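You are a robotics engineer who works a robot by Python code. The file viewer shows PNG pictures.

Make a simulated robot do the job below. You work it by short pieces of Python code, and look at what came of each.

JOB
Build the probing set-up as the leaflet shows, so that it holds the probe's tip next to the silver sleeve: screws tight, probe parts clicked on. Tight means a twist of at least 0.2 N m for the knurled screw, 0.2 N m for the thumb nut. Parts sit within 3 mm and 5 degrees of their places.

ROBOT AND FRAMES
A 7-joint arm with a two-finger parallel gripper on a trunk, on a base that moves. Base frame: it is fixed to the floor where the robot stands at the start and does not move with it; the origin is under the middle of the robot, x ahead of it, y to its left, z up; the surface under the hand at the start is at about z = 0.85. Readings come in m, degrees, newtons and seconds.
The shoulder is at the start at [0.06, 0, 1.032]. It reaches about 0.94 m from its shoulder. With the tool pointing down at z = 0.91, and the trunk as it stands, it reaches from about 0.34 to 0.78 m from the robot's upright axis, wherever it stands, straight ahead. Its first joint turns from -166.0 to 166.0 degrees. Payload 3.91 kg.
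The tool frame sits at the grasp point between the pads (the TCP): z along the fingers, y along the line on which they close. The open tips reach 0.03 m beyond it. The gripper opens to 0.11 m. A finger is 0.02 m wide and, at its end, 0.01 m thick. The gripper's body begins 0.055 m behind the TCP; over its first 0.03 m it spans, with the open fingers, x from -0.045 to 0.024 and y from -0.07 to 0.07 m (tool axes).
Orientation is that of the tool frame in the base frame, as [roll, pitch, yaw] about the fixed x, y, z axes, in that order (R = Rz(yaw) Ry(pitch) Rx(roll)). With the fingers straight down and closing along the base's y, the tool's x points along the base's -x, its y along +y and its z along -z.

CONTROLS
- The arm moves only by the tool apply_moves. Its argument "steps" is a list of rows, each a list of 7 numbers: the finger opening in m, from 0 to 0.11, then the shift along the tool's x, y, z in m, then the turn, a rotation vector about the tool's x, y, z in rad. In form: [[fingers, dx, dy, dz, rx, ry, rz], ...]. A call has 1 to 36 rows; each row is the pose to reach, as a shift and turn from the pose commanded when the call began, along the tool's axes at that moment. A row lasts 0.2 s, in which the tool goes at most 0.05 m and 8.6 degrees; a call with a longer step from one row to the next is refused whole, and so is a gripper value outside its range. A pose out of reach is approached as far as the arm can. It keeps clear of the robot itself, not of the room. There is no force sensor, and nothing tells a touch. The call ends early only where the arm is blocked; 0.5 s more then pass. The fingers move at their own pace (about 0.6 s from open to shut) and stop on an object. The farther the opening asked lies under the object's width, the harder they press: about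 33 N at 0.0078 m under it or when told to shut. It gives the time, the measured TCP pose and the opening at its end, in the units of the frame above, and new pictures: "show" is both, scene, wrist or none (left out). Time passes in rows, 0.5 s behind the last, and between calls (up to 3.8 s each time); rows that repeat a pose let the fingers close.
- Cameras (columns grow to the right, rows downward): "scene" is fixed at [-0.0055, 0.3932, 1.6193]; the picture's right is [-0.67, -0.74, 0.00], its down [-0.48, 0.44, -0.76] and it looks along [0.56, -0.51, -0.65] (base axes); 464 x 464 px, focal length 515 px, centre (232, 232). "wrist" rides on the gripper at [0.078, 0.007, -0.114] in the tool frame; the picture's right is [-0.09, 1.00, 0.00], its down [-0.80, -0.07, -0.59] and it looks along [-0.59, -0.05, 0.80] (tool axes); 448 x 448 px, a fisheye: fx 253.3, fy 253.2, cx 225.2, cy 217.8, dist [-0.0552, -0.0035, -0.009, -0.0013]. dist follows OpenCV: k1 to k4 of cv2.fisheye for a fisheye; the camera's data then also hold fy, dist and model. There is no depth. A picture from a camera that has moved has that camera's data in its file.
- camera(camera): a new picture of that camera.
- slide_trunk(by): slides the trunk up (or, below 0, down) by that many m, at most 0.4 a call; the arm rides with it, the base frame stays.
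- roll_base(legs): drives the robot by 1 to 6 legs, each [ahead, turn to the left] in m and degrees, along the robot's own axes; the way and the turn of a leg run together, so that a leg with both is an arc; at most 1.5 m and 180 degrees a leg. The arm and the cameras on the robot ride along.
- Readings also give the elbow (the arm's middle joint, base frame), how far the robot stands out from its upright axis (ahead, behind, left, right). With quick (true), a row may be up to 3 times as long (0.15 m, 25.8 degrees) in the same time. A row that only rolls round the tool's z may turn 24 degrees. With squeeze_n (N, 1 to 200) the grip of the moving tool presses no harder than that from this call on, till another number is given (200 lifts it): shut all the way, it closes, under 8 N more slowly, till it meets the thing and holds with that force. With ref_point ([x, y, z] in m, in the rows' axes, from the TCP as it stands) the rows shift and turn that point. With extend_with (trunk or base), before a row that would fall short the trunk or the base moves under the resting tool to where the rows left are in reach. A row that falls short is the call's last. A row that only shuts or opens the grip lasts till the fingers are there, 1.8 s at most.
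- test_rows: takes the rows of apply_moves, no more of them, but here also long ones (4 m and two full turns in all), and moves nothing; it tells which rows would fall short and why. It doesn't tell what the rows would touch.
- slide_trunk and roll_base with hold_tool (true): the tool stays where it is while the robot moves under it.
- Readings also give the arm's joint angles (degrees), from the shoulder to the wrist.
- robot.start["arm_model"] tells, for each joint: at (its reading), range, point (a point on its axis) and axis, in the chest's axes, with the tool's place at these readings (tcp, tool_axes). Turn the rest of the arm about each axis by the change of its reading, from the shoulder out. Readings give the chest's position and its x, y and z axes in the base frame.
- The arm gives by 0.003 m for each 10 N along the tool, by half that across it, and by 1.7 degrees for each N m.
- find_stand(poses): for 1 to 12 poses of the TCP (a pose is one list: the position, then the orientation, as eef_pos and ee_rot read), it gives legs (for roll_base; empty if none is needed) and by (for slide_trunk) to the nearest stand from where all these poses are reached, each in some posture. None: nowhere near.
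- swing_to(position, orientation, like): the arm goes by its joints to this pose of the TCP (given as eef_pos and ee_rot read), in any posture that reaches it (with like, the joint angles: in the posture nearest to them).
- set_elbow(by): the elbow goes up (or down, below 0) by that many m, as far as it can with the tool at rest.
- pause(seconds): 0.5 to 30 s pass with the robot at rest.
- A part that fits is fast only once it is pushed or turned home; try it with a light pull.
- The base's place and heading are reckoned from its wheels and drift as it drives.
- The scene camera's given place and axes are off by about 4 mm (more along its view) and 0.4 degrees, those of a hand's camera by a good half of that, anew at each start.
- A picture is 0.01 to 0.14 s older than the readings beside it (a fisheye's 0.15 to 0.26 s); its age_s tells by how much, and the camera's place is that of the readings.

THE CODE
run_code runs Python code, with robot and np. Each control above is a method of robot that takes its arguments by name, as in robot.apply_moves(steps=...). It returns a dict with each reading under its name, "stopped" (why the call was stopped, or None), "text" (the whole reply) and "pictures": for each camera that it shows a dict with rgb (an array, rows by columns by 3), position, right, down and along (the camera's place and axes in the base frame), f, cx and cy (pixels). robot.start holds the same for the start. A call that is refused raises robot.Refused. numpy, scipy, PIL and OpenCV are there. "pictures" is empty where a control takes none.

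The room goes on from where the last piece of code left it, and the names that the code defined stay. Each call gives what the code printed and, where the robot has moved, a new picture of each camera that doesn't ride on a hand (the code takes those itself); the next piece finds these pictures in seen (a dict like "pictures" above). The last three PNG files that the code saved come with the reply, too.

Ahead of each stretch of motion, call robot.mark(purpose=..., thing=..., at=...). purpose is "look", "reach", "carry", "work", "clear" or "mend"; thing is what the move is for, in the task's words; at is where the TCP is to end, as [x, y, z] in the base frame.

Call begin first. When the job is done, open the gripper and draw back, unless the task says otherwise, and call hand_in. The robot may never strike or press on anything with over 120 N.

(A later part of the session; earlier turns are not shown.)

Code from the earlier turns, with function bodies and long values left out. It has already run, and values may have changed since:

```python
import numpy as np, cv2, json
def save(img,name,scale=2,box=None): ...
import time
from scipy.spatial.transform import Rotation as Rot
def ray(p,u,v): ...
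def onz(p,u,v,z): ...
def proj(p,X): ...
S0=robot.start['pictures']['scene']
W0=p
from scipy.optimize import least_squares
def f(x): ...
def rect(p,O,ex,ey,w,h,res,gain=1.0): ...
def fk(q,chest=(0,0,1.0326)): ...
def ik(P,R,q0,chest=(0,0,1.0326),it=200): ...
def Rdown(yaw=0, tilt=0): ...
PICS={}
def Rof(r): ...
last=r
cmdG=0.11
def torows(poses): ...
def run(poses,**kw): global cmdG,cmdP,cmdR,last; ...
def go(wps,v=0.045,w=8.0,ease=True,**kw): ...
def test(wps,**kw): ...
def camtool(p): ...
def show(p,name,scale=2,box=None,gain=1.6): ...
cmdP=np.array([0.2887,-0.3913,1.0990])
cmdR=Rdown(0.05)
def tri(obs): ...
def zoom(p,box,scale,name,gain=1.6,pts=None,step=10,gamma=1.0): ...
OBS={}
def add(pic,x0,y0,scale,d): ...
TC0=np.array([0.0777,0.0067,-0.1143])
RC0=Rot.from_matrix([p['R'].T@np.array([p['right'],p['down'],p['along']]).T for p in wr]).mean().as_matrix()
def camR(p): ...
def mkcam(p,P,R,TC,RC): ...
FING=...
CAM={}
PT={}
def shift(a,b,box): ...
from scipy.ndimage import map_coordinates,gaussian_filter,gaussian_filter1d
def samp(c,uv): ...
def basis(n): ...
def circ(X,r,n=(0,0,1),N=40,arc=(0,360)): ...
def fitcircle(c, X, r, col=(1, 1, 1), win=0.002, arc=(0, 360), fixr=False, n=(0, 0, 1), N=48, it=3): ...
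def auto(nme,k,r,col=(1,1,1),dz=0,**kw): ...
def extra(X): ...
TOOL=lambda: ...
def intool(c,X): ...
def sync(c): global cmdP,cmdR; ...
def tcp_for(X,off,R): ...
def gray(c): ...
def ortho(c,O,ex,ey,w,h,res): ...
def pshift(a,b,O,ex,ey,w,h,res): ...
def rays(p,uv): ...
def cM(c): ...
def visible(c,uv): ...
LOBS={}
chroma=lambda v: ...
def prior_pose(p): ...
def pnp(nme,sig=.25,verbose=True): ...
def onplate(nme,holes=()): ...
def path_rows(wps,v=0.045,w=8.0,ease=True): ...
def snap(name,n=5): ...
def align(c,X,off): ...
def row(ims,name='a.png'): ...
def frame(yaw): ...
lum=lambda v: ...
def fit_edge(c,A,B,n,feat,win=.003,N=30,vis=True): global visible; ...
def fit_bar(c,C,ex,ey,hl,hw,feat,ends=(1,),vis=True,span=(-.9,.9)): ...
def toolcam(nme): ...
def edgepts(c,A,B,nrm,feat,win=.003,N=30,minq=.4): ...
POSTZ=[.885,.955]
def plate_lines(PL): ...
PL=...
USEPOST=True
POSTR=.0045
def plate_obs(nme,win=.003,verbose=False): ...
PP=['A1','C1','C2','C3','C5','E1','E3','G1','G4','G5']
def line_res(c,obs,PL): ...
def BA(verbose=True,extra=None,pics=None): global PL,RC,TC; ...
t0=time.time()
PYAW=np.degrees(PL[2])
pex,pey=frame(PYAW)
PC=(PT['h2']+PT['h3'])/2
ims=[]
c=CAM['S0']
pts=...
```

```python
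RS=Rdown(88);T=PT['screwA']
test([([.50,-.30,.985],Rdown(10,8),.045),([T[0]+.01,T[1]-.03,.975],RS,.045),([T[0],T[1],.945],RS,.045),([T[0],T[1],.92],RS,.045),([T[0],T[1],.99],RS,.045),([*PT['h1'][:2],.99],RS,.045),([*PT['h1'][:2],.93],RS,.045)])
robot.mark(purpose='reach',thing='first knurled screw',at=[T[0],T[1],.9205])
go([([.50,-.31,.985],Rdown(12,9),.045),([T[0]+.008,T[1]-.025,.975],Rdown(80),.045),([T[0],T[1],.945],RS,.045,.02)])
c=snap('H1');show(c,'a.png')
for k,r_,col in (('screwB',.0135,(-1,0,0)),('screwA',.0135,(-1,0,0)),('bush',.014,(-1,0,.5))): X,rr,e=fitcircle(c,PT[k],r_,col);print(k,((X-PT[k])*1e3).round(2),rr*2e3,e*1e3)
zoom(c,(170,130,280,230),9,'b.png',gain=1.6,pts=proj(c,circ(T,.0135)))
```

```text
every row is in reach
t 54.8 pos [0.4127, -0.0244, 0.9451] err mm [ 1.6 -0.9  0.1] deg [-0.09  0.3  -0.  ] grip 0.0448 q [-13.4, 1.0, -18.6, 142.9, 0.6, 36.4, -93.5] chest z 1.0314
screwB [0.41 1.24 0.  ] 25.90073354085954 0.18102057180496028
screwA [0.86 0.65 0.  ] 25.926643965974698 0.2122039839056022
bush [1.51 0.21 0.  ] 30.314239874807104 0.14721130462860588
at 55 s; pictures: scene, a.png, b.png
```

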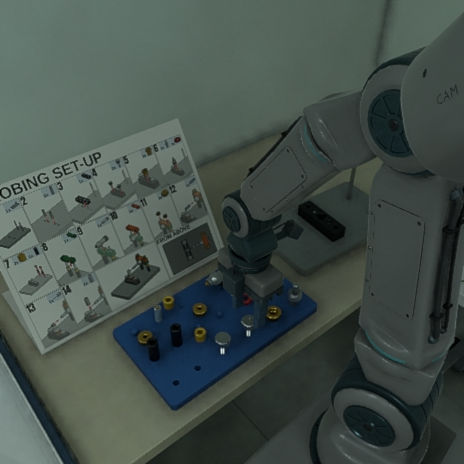

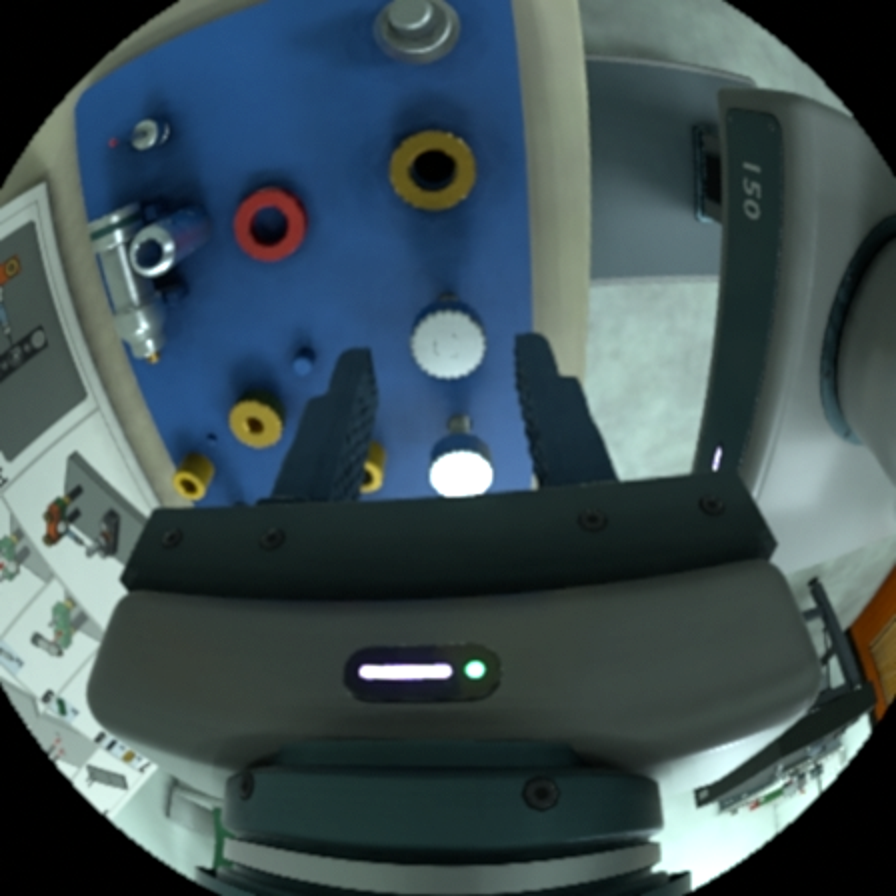

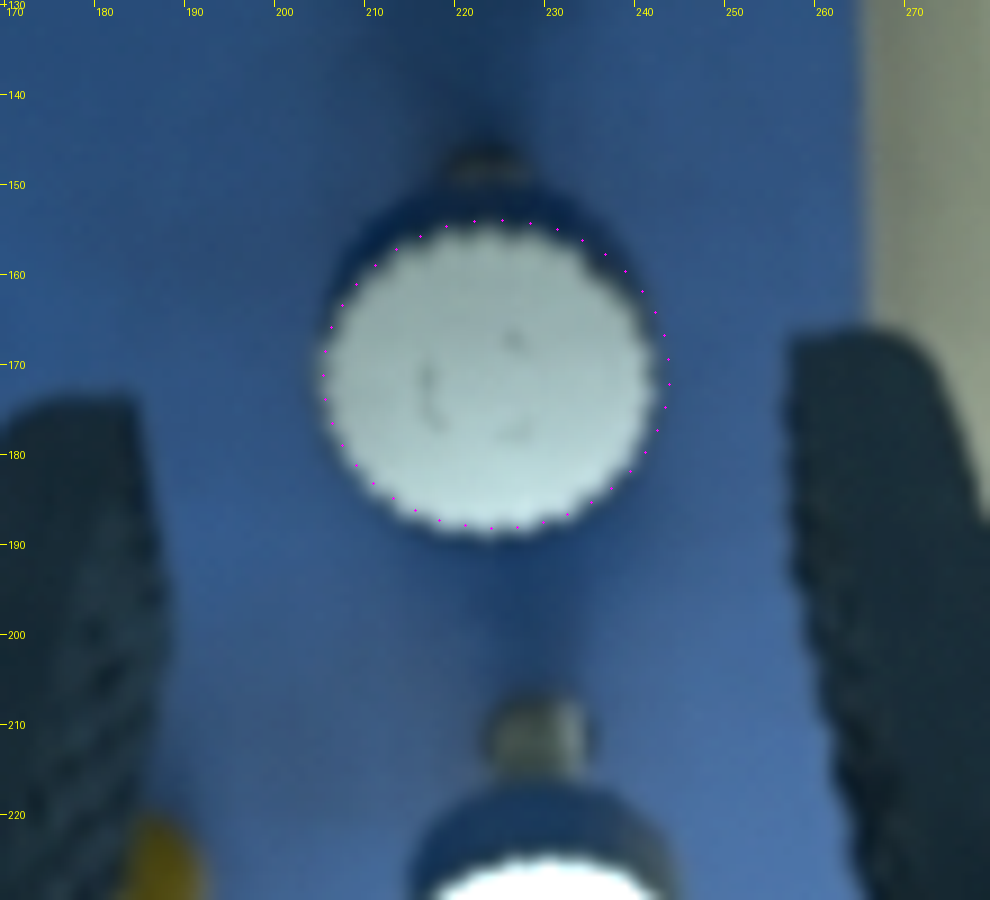

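```python
c=CAM['H1']
ks='stud bush ring sleeve ruby peg1 nut1 yel2 ptip screwA screwB'.split()
zoom(c,(30,0,260,255),6,'a.png',gain=1.7,pts=proj(c,[PT[k] for k in ks]))
```

```text
at 55 s; pictures: a.png
```

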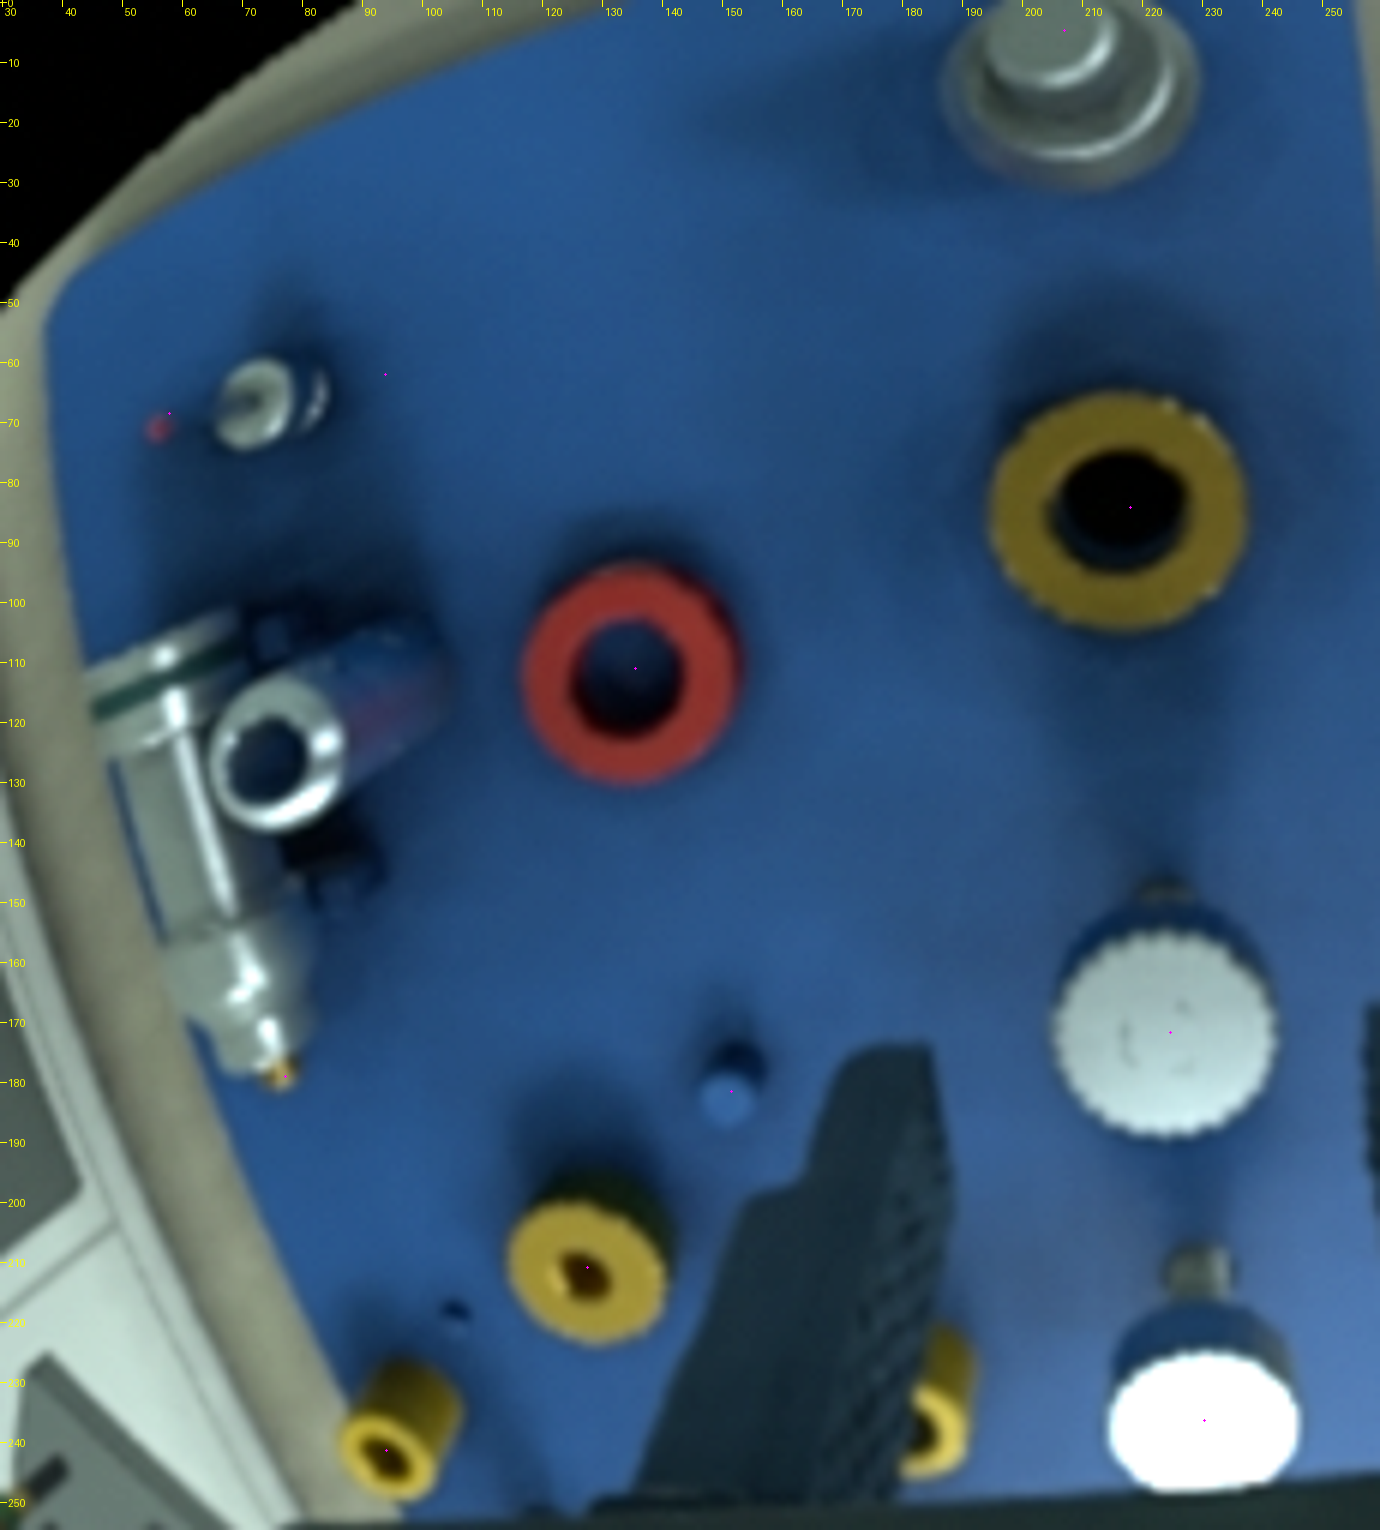

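```python
row([zoom(CAM[k],b,3,None,gain=1.8,pts=proj(CAM[k],[PT['sleeve']]),step=50) for k,b in(('C2',(348,0,448,200)),('C6',(348,0,448,200)),('D1',(0,150,130,330)),('E1',(348,50,448,250)))])
sc=robot.camera(camera='scene')['pictures']['scene']
row([zoom(S0,(190,240,320,340),5,None,gain=2),zoom(sc,(190,240,320,340),5,None,gain=2)],'b.png')
print(onz(CAM['H1'],(268+.5)/6-.5+30,(756+.5)/6-.5,.9018))
```

```text
[ 0.51414108 -0.08188682  0.9018    ]
at 55 s; pictures: a.png, b.png
```

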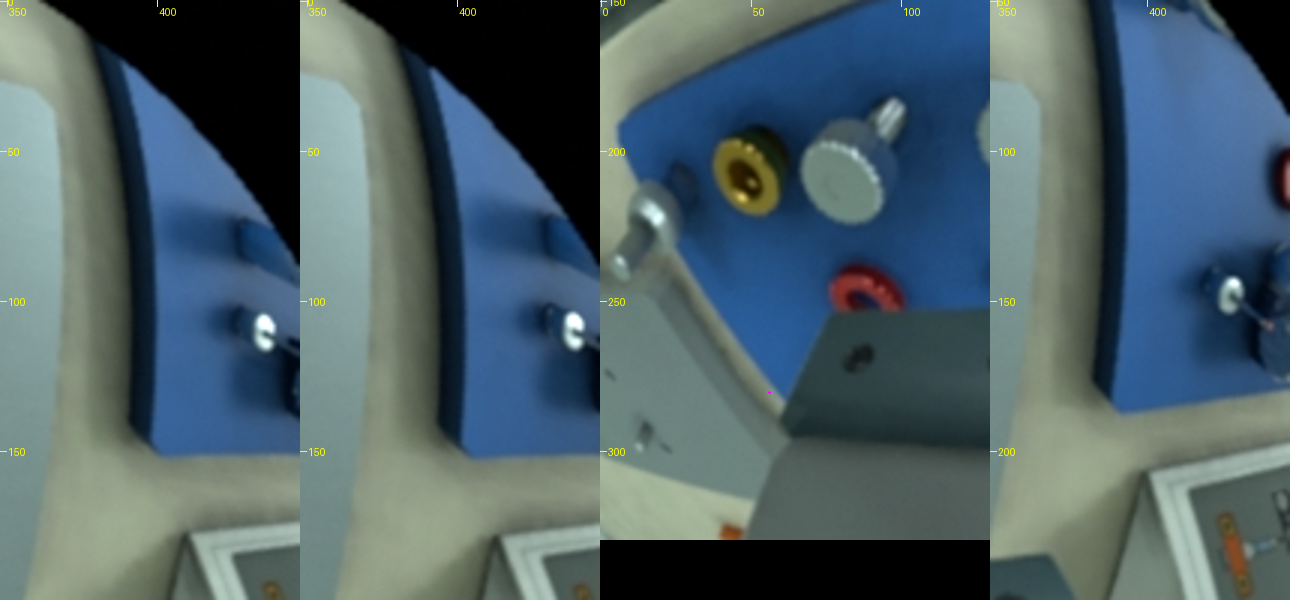

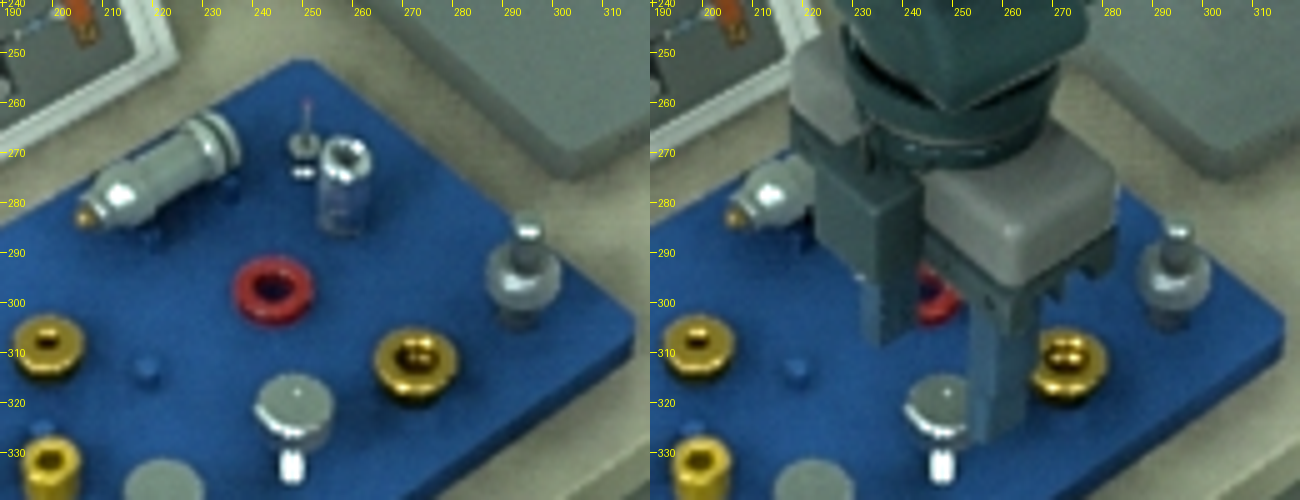

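```python
add('H1',30,0,6,dict(bush=(1117,513),ring=(627,676),ruby=(158,428),peg1=(727,1099),nut1=(585,1276),yel2=(386,1458),screwA=(1165,1034),screwB=(1204,1425),stud=(1047,32)))
PT['sleeve2']=onz(CAM['H1'],(268+.5)/6-.5+30,(756+.5)/6-.5,.9018)
BP=PP+['A2','B1','B2','B3','D1','S0','W0','W1','F1','F2','H1']
BA(False,extra=extra,pics=BP)
c=CAM['H1'];print(PT['screwA'],intool(c,PT['screwA'])*1e3)
Pg=align(c,PT['screwA'],[0.0003,-.0002,.020])
go([(Pg+[0,0,.014],None,.042),(Pg,None,.042,.008)])
c=snap('H2');im1=zoom(c,(185,150,260,225),9,None,gain=1.4,step=5)
go([(None,None,0.0)],squeeze_n=20)
c=snap('H3');row([im1,zoom(c,(185,150,260,225),9,None,gain=1.4,step=5)])
for n in('H2','H3'):
    t=toolcam(n);X,rr,e=fitcircle(t,[0,0,.02],.013,(-1,0,0));print(n,X*1e3,rr*2e3,e*1e3)
```

```text
handeye [ 0.55  1.78 -0.11 -0.09  0.17  0.23 -0.82 -0.14  0.57] sd [0.38 0.25 0.95 0.05 0.06 0.05 0.22 0.87 0.24] cost 176.62888635522742 1511 PL [ 0.5182 -0.3745 -0.1263  0.0903  0.1508  0.8692  0.0349 -0.0994] -7.234651024352255
A1 [ 1.25  0.49 -0.07 -0.09  0.01 -0.02] [ 2.41  1.29 -1.56]
C1 [-0.22 -0.23  0.1   0.01  0.04  0.06] [-0.45 -0.81 -0.04]
C2 [ 0.11  0.79 -0.92  0.04  0.01  0.01] [ 0.63  0.15 -0.2 ]
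C3 [-0.04 -0.47  0.17 -0.03  0.01  0.  ] [-0.63 -0.41 -0.41]
C5 [-0.4  -0.32 -0.3  -0.01  0.   -0.02] [-0.65 -0.48  4.25]
E1 [ 0.08  0.17  0.11 -0.01  0.    0.03] [ 0.21  0.02 -1.2 ]
E3 [-0.03 -0.24  0.87 -0.03  0.   -0.01] [-0.54 -0.05  0.62]
G1 [ 1.07 -0.86 -0.13  0.01 -0.04  0.  ] [-0.09 -1.14 -0.81]
G4 [-0.07 -0.65  0.24 -0.   -0.01  0.01] [ 0.13 -1.04  2.59]
G5 [-0.42  0.7  -1.09 -0.   -0.01 -0.  ] [ 0.34  0.97 -1.31]
A2 [-0.2  -1.9   0.43 -0.06 -0.04 -0.01] [ 1.49 -2.56 -1.24]
B1 [-0.21 -0.07  0.15  0.03  0.01  0.01] [-0.02  0.19 -1.38]
B2 [ 0.55 -0.01 -0.4   0.01 -0.    0.08] [-0.52 -0.01  0.34]
B3 [-0.01  0.12  0.82 -0.   -0.   -0.01] [-0.53  0.5   0.52]
D1 [-0.5   0.24  0.06 -0.    0.    0.  ] [1.37 1.04 0.59]
S0 [ 0.71  0.87 -1.05  0.01  0.25  0.31] 
W0 [ 0.8   0.04  0.54  0.06 -0.04 -0.11] 
W1 [-0.37  0.12  0.74  0.15 -0.01 -0.03] [-0.08 -0.18  0.23]
F1 [-0.28  0.57  0.27  0.01  0.01  0.01] [ 0.34  1.28 -0.11]
F2 [ 0.7   0.31 -0.28  0.01 -0.   -0.  ] [ 0.67  1.44 -0.89]
H1 [-0.39 -0.26 -0.26  0.01  0.33 -0.19] [ 1.56 -0.26  0.92]
[ 0.41110777 -0.02375567  0.90028808] [7.56810261e-03 1.06127393e+00 4.56489962e+01]
t 55.9 pos [0.4116, -0.0235, 0.9189] err mm [ 2.  -0.3 -0.5] deg [0.01 0.4  0.  ] grip 0.0416 q [-12.9, 5.0, -18.3, 144.8, 3.1, 30.8, -96.0] chest z 1.0314
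t 57.1 pos [0.4116, -0.0233, 0.9189] err mm [ 2.  -0.1 -0.5] deg [0.11 0.4  0.  ] grip 0.0246 q [-12.9, 5.1, -18.3, 144.8, 3.0, 30.8, -95.9] chest z 1.0314
H2 [ 0.42302089  0.7754513  20.        ] 25.608411964612646 0.1924882127640511
H3 [-0.25017453 -0.21562221 20.        ] 25.8315132313434 0.16546638746301873
at 57 s; pictures: scene, a.png
```

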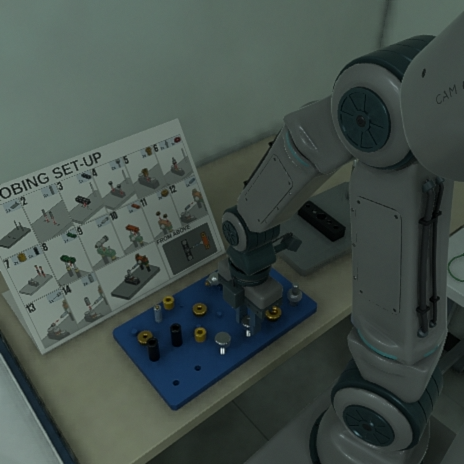

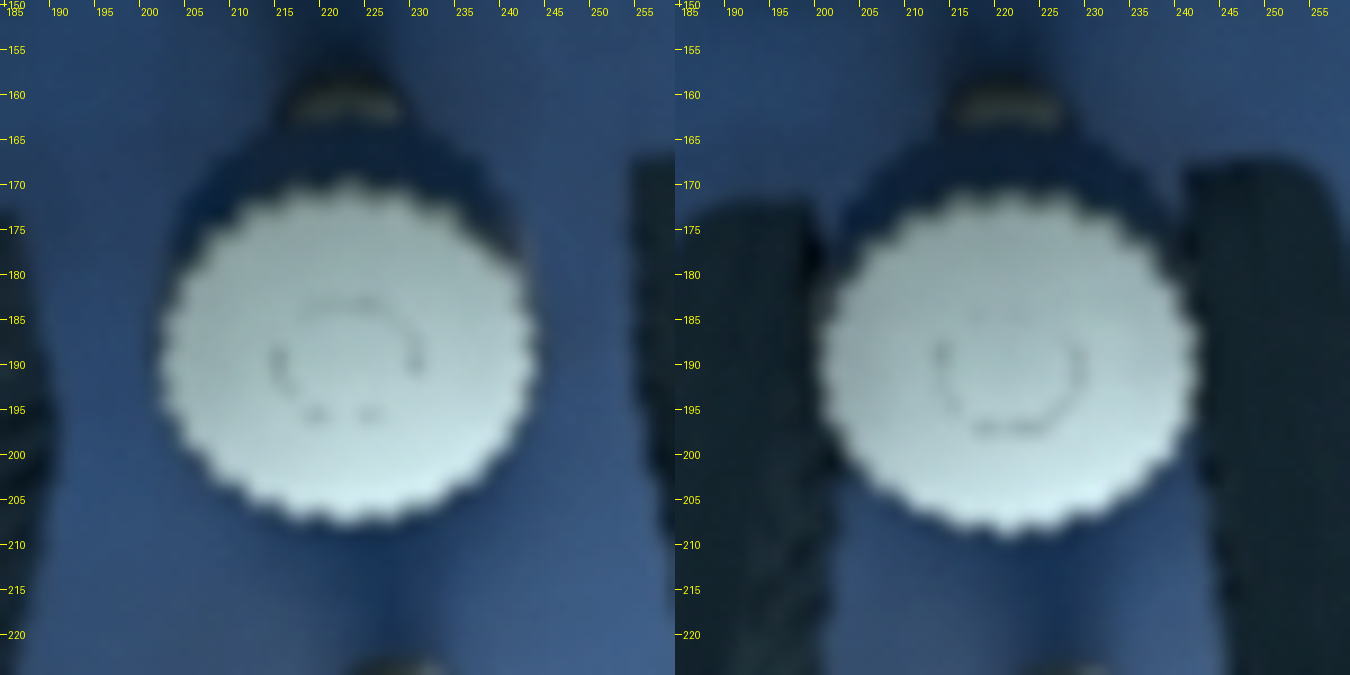

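```python
p=PICS['H1'];Rn=p['cR'];print(np.degrees(Rot.from_matrix(camR(p)@RC0.T@Rn.T).as_rotvec()).round(2),np.degrees(Rot.from_matrix(p['R']@Rn.T).as_rotvec()).round(2),np.degrees(Rot.from_matrix(fk(p['q'])[1]@Rn.T).as_rotvec()).round(2))
print({k:(proj(CAM['H1'],PT[k])[0]-o['H1']).round(1).tolist() for k,o in OBS.items() if 'H1' in o})
H=PT['h1']
robot.mark(purpose='carry',thing='first knurled screw',at=[H[0],H[1],.935])
go([(cmdP+[0,0,.02],None,None,.012),([.42,-.05,1.005],None,None,.035),([H[0]-.015,H[1]+.03,1.0],None,None),([H[0],H[1],.98],None,None,.02)])
c=onplate('I1');show(c,'a.png');zoom(c,(170,110,280,230),8,'b.png',gain=2,gamma=.7,pts=proj(c,circ([H[0],H[1],.895],.0055)))
```

```text
[0.04 0.32 0.03] [-0.09  0.3  -0.  ] [ 0.05  0.24 -0.18]
{'stud': [0.1, 0.3], 'bush': [0.4, -0.1], 'screwB': [-0.3, 0.0], 'nut1': [-0.1, -0.0], 'yel2': [-0.2, 0.1], 'ring': [0.0, 0.0], 'ruby': [0.1, -0.3], 'peg1': [-0.1, -0.0], 'screwA': [-0.1, 0.1]}
t 60.7 pos [0.5667, -0.358, 0.9805] err mm [ 0.  -0.6  0.5] deg [0.11 0.4  0.  ] grip 0.0246 q [19.4, 36.6, -30.2, 86.8, 19.6, 62.1, -142.0] chest z 1.0316
pnp I1 [ 0.14  0.33 -0.55  0.01 -0.06 -0.06] rms 0.72 75 Pe [ 0.5661 -0.3576  0.9792] Pe-cmd [-0.55 -0.13 -0.8 ]
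at 61 s; pictures: scene, a.png, b.png
```

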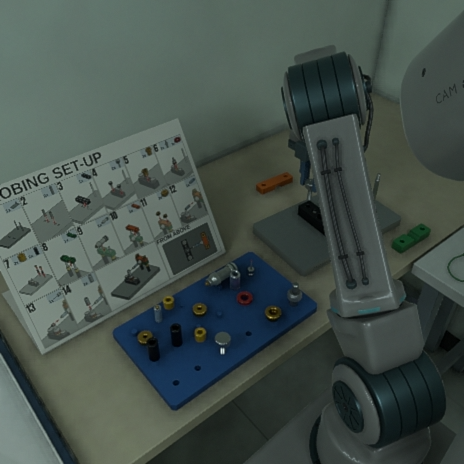

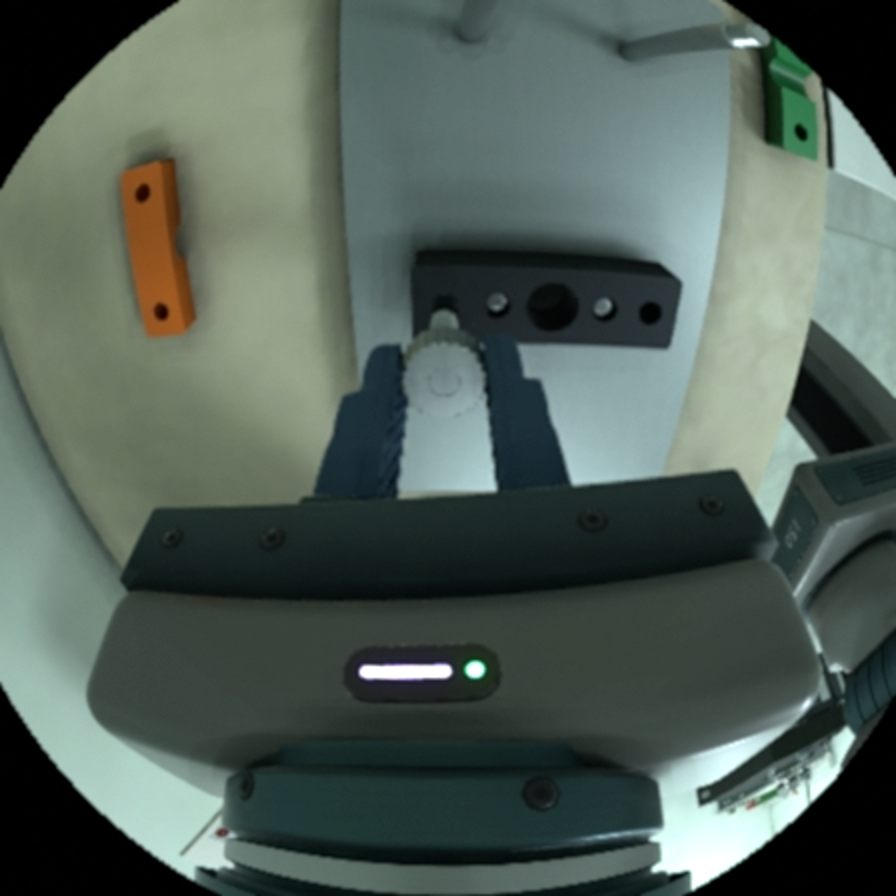

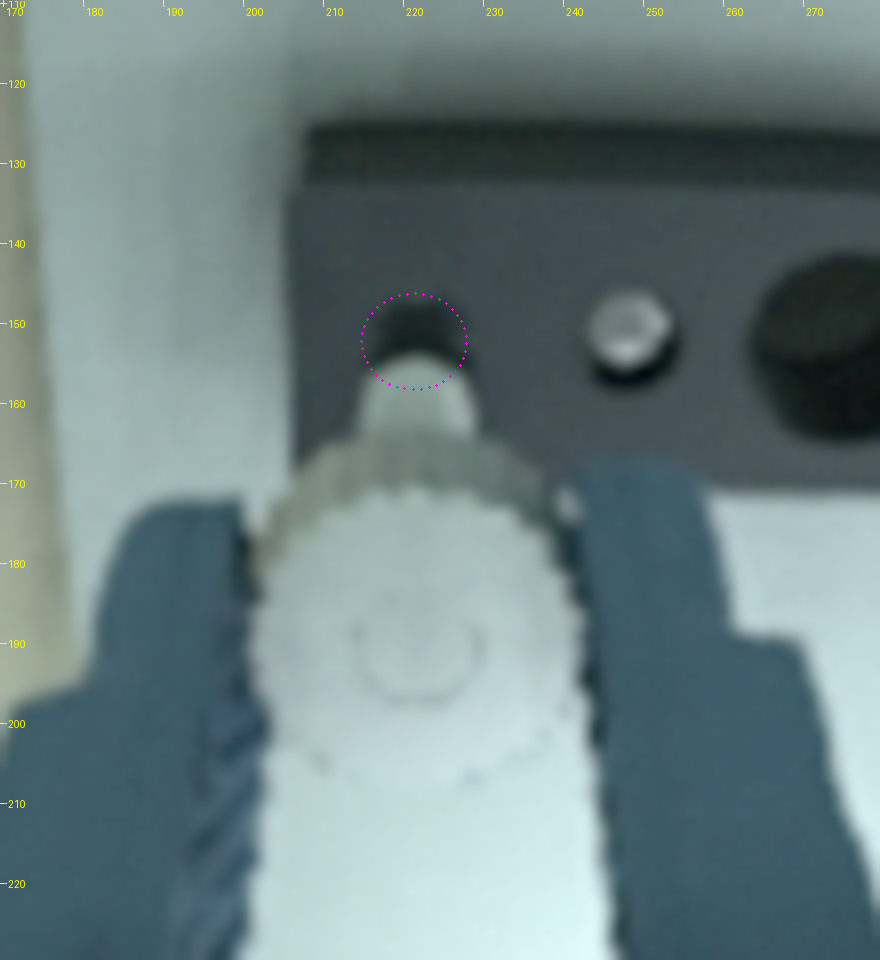

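```python
c=CAM['I1']
PT['bkC']=np.array([*PC[:2],.895]);PT['bkN']=np.array([*PT['h4'][:2],.895]);PT['bkF']=np.array([*PT['h1'][:2],.895])
PT['p2']=np.array([*PT['h2'][:2],.89]);PT['p3']=np.array([*PT['h3'][:2],.89])
auto('I1','bkC',.011);auto('I1','bkN',.0055);auto('G5','bkC',.011,arc=(-110,110));auto('G5','bkN',.0055,arc=(-120,120));
auto('I1','p2',.004,(-1,-1,-1));auto('I1','p3',.004,(-1,-1,-1))
for k in('or1','or2'):
    for n in('I1','F1','F2','A1'):
        try: auto(n,k,.0048,(1,0,0),win=.003)
        except Exception as e: print(e)
auto('I1','gr2',.005,(0,1,0))
plate_obs('I1',.002,True)
BP+=['I1'];BA(True,extra=extra,pics=BP)
t=TOOL();print()
for z in (.064,.066,.068,.07): print(z,proj(t,[[.00475,-.0002,z],[-.00025,-.0002,z]]).round(1).tolist())
print(intool(CAM['I1'],[*PT['h1'][:2],.895])*1e3)
```

```text
I1 bkC [-0.2  0.1  0. ] d 22.64 e 0.15
I1 bkN [-0.1  0.2  0. ] d 10.9 e 0.1
G5 bkC [-0.2  0.8  0. ] d 22.7 e 0.21
G5 bkN [-0.1  0.6  0. ] d 11.32 e 0.11
I1 p2 [-0.6  0.3  0. ] d 8.08 e 0.11
I1 p3 [-0.4  0.6  0. ] d 8.38 e 0.13
I1 or1 [-0.4  0.7  0. ] d 9.86 e 0.15
F1 or1 [-0.3 -0.1  0. ] d 9.91 e 0.16
F2 or1 [0.8 0.7 0. ] d 9.88 e 0.13
A1 or1 [ 0.  -0.2  0. ] d 9.67 e 0.25
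I1 or2 [0.2 0.8 0. ] d 9.83 e 0.1
F1 or2 [-0.2 -0.4  0. ] d 10.22 e 0.12
F2 or2 [ 0.3 -0.3  0. ] d 10.3 e 0.11
A1 or2 [0.  0.2 0. ] d 8.68 e 0.21
I1 gr2 [-0.4  0.1  0. ] d 9.76 e 0.16
0 23 -0.44 0.1 | 1 35 0.46 0.18 | post 4 4 -0.36 0.63 d 9.6 | post 5 13 0.0 0.08 d 9.6 | I1
handeye [ 0.47  1.37  0.03 -0.09  0.22  0.28 -0.66 -0.19  0.4 ] sd [0.33 0.25 0.9  0.05 0.06 0.05 0.22 0.86 0.24] cost 195.08388353641308 1594 PL [ 0.5182 -0.3744 -0.1263  0.0904  0.1507  0.8692  0.0349 -0.0997] -7.233639926302034
A1 [ 1.02  0.35  0.16 -0.05 -0.03 -0.  ] [ 2.18  1.15 -1.34]
C1 [-0.25 -0.16  0.24  0.    0.06  0.06] [-0.49 -0.73  0.1 ]
C2 [ 0.05  0.85 -0.59  0.04  0.01  0.01] [0.57 0.21 0.13]
C3 [-0.11 -0.33  0.18 -0.02  0.02  0.  ] [-0.7  -0.27 -0.4 ]
C5 [-0.47 -0.18 -0.17 -0.01  0.01 -0.02] [-0.71 -0.34  4.39]
E1 [0.02 0.21 0.13 0.   0.   0.03] [ 0.15  0.07 -1.19]
E3 [-0.08 -0.1   0.63 -0.03 -0.   -0.01] [-0.59  0.08  0.38]
G1 [ 0.86 -0.58 -0.03  0.01 -0.03 -0.  ] [-0.3  -0.86 -0.71]
G4 [-0.21 -0.43  0.22 -0.01 -0.01  0.  ] [-0.01 -0.83  2.57]
G5 [-0.47  0.41 -0.69  0.06 -0.    0.02] [ 0.28  0.68 -0.91]
A2 [-0.14 -1.05  0.27 -0.29 -0.01 -0.01] [ 1.55 -1.71 -1.4 ]
B1 [-0.18  0.1   0.1  -0.03  0.02  0.01] [ 0.01  0.35 -1.43]
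B2 [ 0.4   0.16 -0.06  0.01 -0.01  0.11] [-0.67  0.16  0.68]
B3 [ 0.24 -0.01  0.5  -0.01 -0.   -0.01] [-0.28  0.38  0.2 ]
D1 [-0.31  0.24 -0.11 -0.    0.01 -0.  ] [1.55 1.05 0.42]
S0 [ 0.03  0.1  -0.08  0.07  0.24  0.34] 
W0 [ 0.13 -0.    0.08  0.03 -0.2  -0.09] 
W1 [-0.12  0.    0.2   0.16 -0.01  0.01] [ 0.18 -0.3  -0.3 ]
F1 [-0.05  0.4   0.03  0.03  0.01  0.02] [ 0.57  1.12 -0.35]
F2 [ 0.05  0.14 -0.14  0.02 -0.01 -0.01] [ 0.02  1.27 -0.75]
H1 [-0.9  -0.21 -0.41  0.01 -0.09 -0.21] [ 1.06 -0.21  0.77]
I1 [ 0.13  0.04 -0.3   0.   -0.08 -0.1 ] [-0.56 -0.42 -0.55]
stud [ 0.4066 -0.1392  0.9164] 0.8 | bush [ 0.4083 -0.0835  0.8791] 0.6 | screwB [0.4138 0.0363 0.9004] 1.1 | pinB [0.4162 0.0911 0.8874] 0.3 | pinA [0.4179 0.1361 0.888 ] 0.6 | yel1 [0.4615 0.0476 0.8816] 0.3 | blk1 [0.4805 0.0854 0.9081] 0.2 | blk2 [0.4829 0.1333 0.9071] 0.3 | nut1 [0.5059 0.0125 0.8793] 0.4 | nut2 [0.52   0.1255 0.8793] 0.2 | yel2 [0.5609 0.044  0.8803] 0.2 | ext [0.5451 0.0785 0.9008] 0.7 | ring [ 0.4748 -0.0739  0.8709] 0.5 | sleeve [ 0.4859 -0.123   0.9017] 0.7 | ruby [ 0.5187 -0.1321  0.901 ] 0.6 | peg1 [ 0.4762 -0.0103  0.8733] 0.4 | peg2 [0.4787 0.0375 0.8737] 0.2 | peg3 [0.5483 0.131  0.8709] 0.4 | peg4 [0.5435 0.0267 0.8629] 0.1 | ptip [ 0.5412 -0.0324  0.8862] 0.3 | screwA [ 0.4112 -0.0237  0.9002] 0.5 | h4 [ 0.4752 -0.3459  0.8694] 0.2 | h3 [ 0.4971 -0.3487  0.8694] 0.3 | h2 [ 0.5446 -0.3548  0.8694] 0.4 | h1 [ 0.5667 -0.3575  0.8694] 0.7 | postN [ 0.4708 -0.4688  0.9788] 0.6 | postF [ 0.5402 -0.4776  0.9788] 0.8 | or1 [ 0.7127 -0.4418  0.8626] 0.4 | or2 [ 0.7226 -0.3723  0.8632] 0.8 | gr1 [ 0.3604 -0.5127  0.8676] 0.4 | gr2 [ 0.3667 -0.443   0.8676] 0.3 | bk4 [ 0.7681 -0.2601  0.8704] 0.1 | bkC [ 0.5208 -0.3515  0.895 ] 0.3 | bkN [ 0.4753 -0.3458  0.8951] 0.2 | 
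0.064 [[221.7, 156.1], [222.3, 162.0]]
0.066 [[221.7, 155.1], [222.3, 161.0]]
0.068 [[221.7, 154.1], [222.3, 159.9]]
0.07 [[221.7, 153.2], [222.3, 159.0]]
[-0.30415475 -0.92684062 84.44333386]
at 61 s; pictures: none, as the robot has not moved
```

```python
PYAW=np.degrees(PL[2]);pex,pey=frame(PYAW);PC=(PT['h2']+PT['h3'])/2
def onblock(nme,holes=('bkC','bkN')):
    c=snap(nme)
    for k in holes:
        X,r_,e=fitcircle(c,PT[k],.0112 if k=='bkC' else .0055)
        if e<.0003: OBS[k][nme]=tuple(proj(c,X)[0])
    plate_obs(nme);pnp(nme,verbose=False);plate_obs(nme,.002);return pnp(nme)
soff=np.array([0,-.0004,.069]);T=np.array([*PT['h1'][:2],.895])
c=CAM['I1']
go([(align(c,T+[0,0,.002],soff),None,None,.007)])
c=onblock('I2');print('hole in tool',intool(c,T)*1e3)
im1=zoom(c,(185,140,260,215),8,None,gain=2,gamma=.7,pts=proj(c,circ(T,.0055)))
robot.mark(purpose='work',thing='first knurled screw',at=[T[0],T[1],.927])
Pa=align(c,T,soff)
go([(Pa+[0,0,.001],None,None),(Pa-[0,0,.007],None,None,.003)],ease=False)
c=onblock('I3');h=intool(c,T)*1e3;print('hole in tool',h)
if h[2]<63.5:
    go([(Pa-[0,0,.029],None,None,.006)])
    c=onblock('I4');print('hole in tool',intool(c,T)*1e3)
row([im1,zoom(c,(185,140,260,215),8,None,gain=2,gamma=.7,pts=proj(c,circ(T,.0055)))])
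```

```text
t 61.7 pos [0.5683, -0.3574, 0.9651] err mm [ 1.2 -0.2 -1.5] deg [0.01 0.4  0.  ] grip 0.0246 q [19.7, 37.6, -29.6, 87.5, 20.0, 60.6, -142.1] chest z 1.0316
pnp I2 [ 0.17 -0.83 -0.52 -0.01 -0.06 -0.02] rms 0.78 73 Pe [ 0.5679 -0.3585  0.9654] Pe-cmd [ 0.75 -1.39 -1.14]
hole in tool [-0.87190471  0.81423099 70.41764086]
t 62.9 pos [0.5662, -0.3569, 0.9576] err mm [ 0.3 -0.7 -0.5] deg [-0.09  0.3  -0.  ] grip 0.0246 q [19.8, 37.9, -29.3, 88.4, 20.2, 59.4, -142.3] chest z 1.0316
pnp I3 [ 0.33 -1.01 -0.04 -0.01 -0.04  0.04] rms 0.29 67 Pe [ 0.5666 -0.3568  0.9576] Pe-cmd [ 0.61 -0.53 -0.55]
hole in tool [ 0.77770665 -0.49936722 62.59668158]
t 63.9 pos [0.5676, -0.3551, 0.9365] err mm [1.7 1.1 0.4] deg [0.11 0.4  0.  ] grip 0.0246 q [20.4, 39.4, -28.3, 89.4, 20.8, 56.9, -142.8] chest z 1.0316
pnp I4 [-0.73 -1.49  1.62 -0.01 -0.02  0.05] rms 0.41 57 Pe [ 0.5664 -0.3572  0.9385] Pe-cmd [ 0.51 -0.97  2.33]
hole in tool [ 0.4050526  -0.55880291 43.47124223]
at 64 s; pictures: scene, a.png
```

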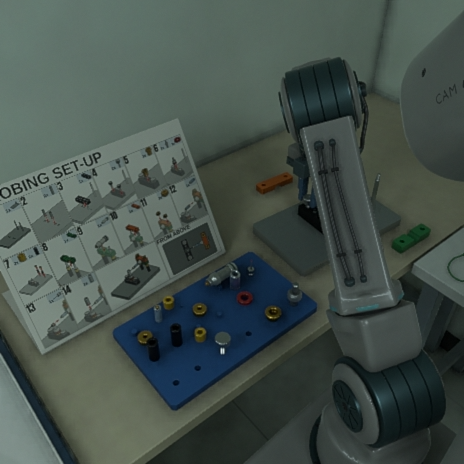

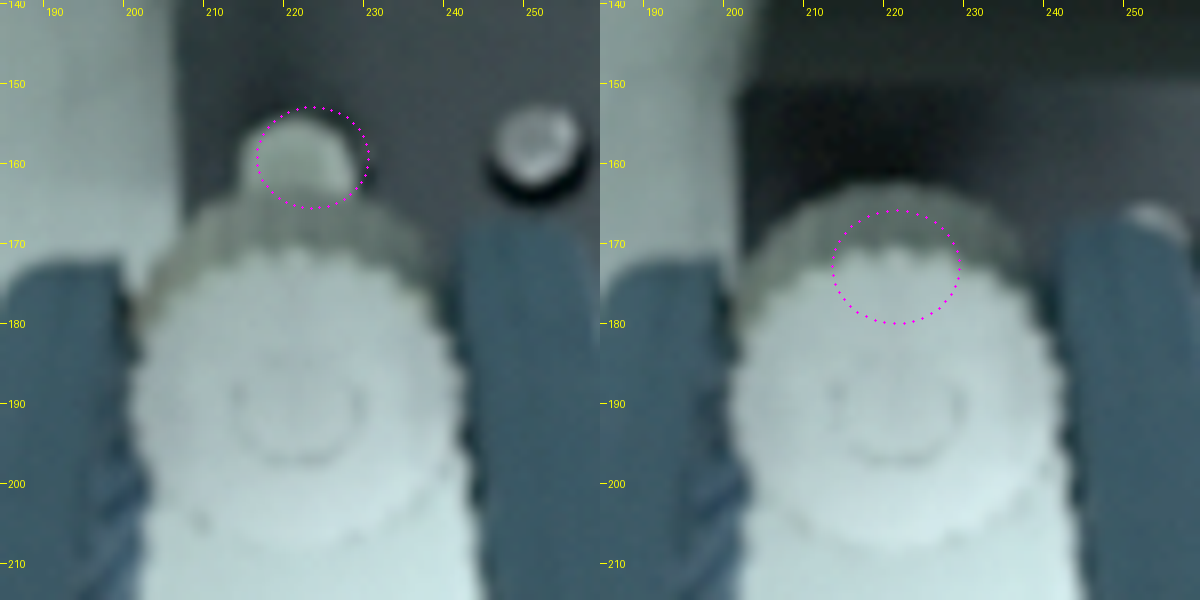

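```python
cmdR=Rot.from_rotvec(np.radians([.04,.27,-.14])).as_matrix()@cmdR
def yaw_of(R): return np.degrees(np.arctan2(-R[1,0],-R[0,0]))
def twist(axis,off,dyaw,z0,z1,g=None,step=20,ease=True):
    # poses turning the tool about the vertical line through axis (command frame); off: the part's axis in the tool
    y0=yaw_of(cmdR);m=abs(dyaw)/step
    wt=([.5]+[1.]*max(0,int(np.ceil(m-1.15)))+[.5,.15]) if ease else [1.]*int(np.ceil(m))
    ts=np.cumsum(wt)/sum(wt);out=[]
    for t in ts:
        R=Rdown(y0+dyaw*t);P=np.array([axis[0],axis[1],z0+(z1-z0)*t])-R@np.array([off[0],off[1],0])
        out.append((P,R,cmdG if g is None else g))
    return out
AX=np.array([.5664,-.3568]);hoff=np.array([.0001,-.0003])
z0=cmdP[2]-.001
run(twist(AX,hoff,-300,z0,z0-.0015))
c=onblock('I5');print('hole in tool',intool(c,T)*1e3)
show(c,'a.png');zoom(c,(185,140,260,215),8,'b.png',gain=2,gamma=.7,pts=proj(c,circ(T,.0055)))
```

```text
t 67.6 pos [0.5655, -0.3564, 0.935] err mm [-0.7  0.6  1.4] deg [-0.12  0.19  0.24] grip 0.0245 q [-3.6, 67.5, -81.5, 89.9, 67.1, 82.1, 129.0] chest z 1.0317
pnp I5 [ 0.85 -2.45  0.34  0.36  0.03  0.23] rms 1.23 71 Pe [ 0.566  -0.3596  0.9357] Pe-cmd [-0.13 -2.57  2.1 ]
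hole in tool [-0.26829215 -1.99135287 40.75024699]
at 68 s; pictures: scene, a.png, b.png
```

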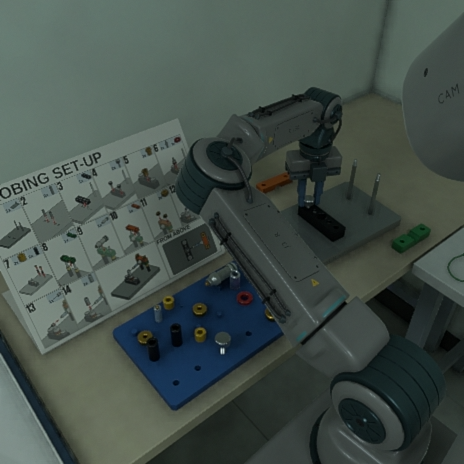

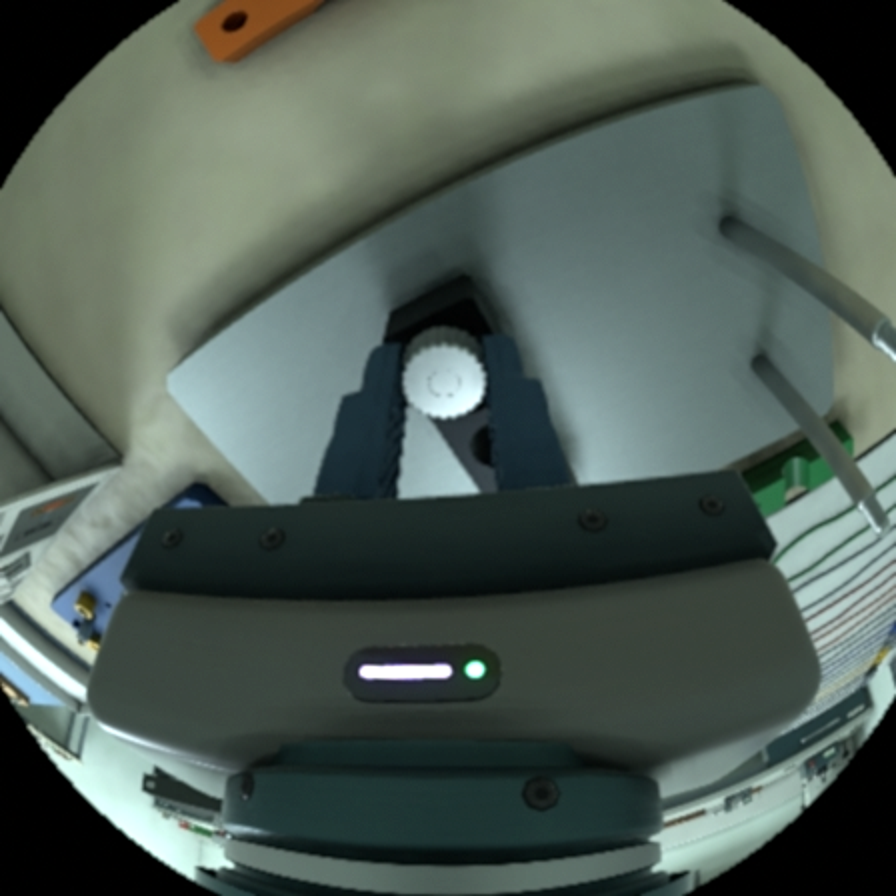

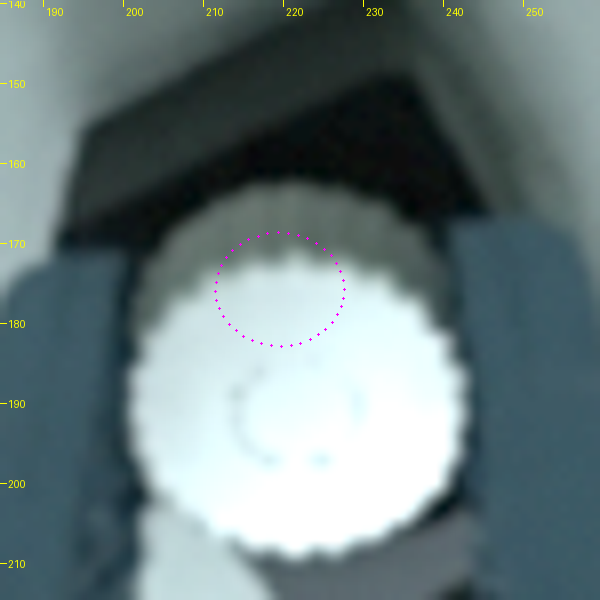

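```python
print(last['elbow'],last['text'])
c=CAM['I5'];plate_obs('I5',.003,True);print([k for k in OBS if 'I5' in OBS[k]],[k for k in OBS if 'I4' in OBS[k]])
for k in OBS:
    if k in('bkC','bkN'): OBS[k].pop('I5',None)
P,R=prior_pose(PICS['I5']);CAM['I5']=mkcam(PICS['I5'],P,R,TC,RC);plate_obs('I5',.003,True);c=pnp('I5');print(intool(c,T)*1e3)
for i,d in LOBS['I5']: print(i,line_res(c,[(i,d)],PL).round(1))
```

```text
[0.4887, -0.0151, 1.1749] time: 67.6
eef_pos: [0.5655, -0.3564, 0.935]
ee_rot: [179.8, 0.1, -31.9]
grip_width: 0.0245
joint angles: [-3.6, 67.5, -81.5, 89.9, 67.1, 82.1, 129.0]
elbow: [0.4887, -0.0151, 1.1749]
joints allow a turn about the tool's z of: [40.0, -360.0]
trunk travel left (down, up): [-0.477, 0.133]
robot x, y, heading: [0.0739, 0.0017, -0.1]
stands out: [0.58, 0.25, 0.258, 0.428]
chest position: [0.0726, 0.0001, 1.0317]
chest axes: [[1.0, 0.0008, 0.0005], [-0.0008, 1.0, -0.0001], [-0.0005, 0.0001, 1.0]]
0 14 0.36 0.56 | 1 7 2.54 0.03 | 2 15 -0.09 0.47 | 3 18 0.89 0.58 | post 4 13 0.47 0.1 d 9.4 | post 5 7 1.12 0.09 d 9.5 | I5
['bkC', 'bkN'] ['bkC', 'bkN']
0 20 -0.55 0.62 | 1 3 1.05 0.45 | 2 14 0.79 0.47 | 3 19 0.19 0.42 | I5
pnp I5 [ 0.36 -0.15 -0.5  -0.   -0.01  0.02] rms 0.42 56 Pe [ 0.5655 -0.3573  0.9349] Pe-cmd [-0.63 -0.27  1.26]
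[ 1.20112516 -0.50299928 39.90619678]
0 [-0.  -0.1 -0.6 -0.6 -0.5 -0.3  0.2  0.2  0.4  0.5 -0.6 -0.4 -0.4 -0.2
 -0.1  0.1  0.3  0.3  0.4  0.5]
1 [ 0.1 -0.  -0.2]
2 [-0.3 -0.3 -0.2 -0.3 -0.1 -0.1 -0.2 -0.  -0.  -0.   0.1  0.1  0.1  0.1]
3 [ 0.1 -0.3  0.1  0.1 -0.1 -0.2  0.1  0.  -0.1 -0.1 -0.   0.1 -0.1 -0.
 -0.1  0.2  0.3  0.3  0.2]
at 68 s; pictures: none, as the robot has not moved
```

```python
def overlay(c): return np.concatenate([proj(c,[A+t*(B-A) for t in np.linspace(0,1,25)]) for A,B,n in plate_lines(PL)])
zoom(c,(250,30,448,270),6,'a.png',gain=1.8,pts=overlay(c))
for i in(4,5):
    A,B,n=plate_lines(PL)[i];v=np.array(c['position'])-A;n=np.array([-v[1],v[0],0]);n/=np.linalg.norm(n)
    for sg in(1,-1): print(i,sg,(edgepts(c,A+sg*POSTR*n,B+sg*POSTR*n,sg*n,lum,.004,N=14,minq=.3)[1]*1e3).round(1))
```

```text
4 1 [3.3 3.2 3.  3.1 2.6 3.  3.1 3.1 3.1 3.2 3.2 3.1 3.2 3.2]
4 -1 [-2.1 -2.3 -2.4 -2.6 -2.6 -2.6 -2.7 -2.8 -2.7 -2.6 -2.6 -2.7 -2.6 -2.7]
5 1 [3.5 3.5 3.4 2.  2. ]
5 -1 [-3.1 -3.2 -3.3 -3.3 -3.2 -3.3 -3.4 -2.9 -0.7  1.9  1.8  0.5]
at 68 s; pictures: a.png
```

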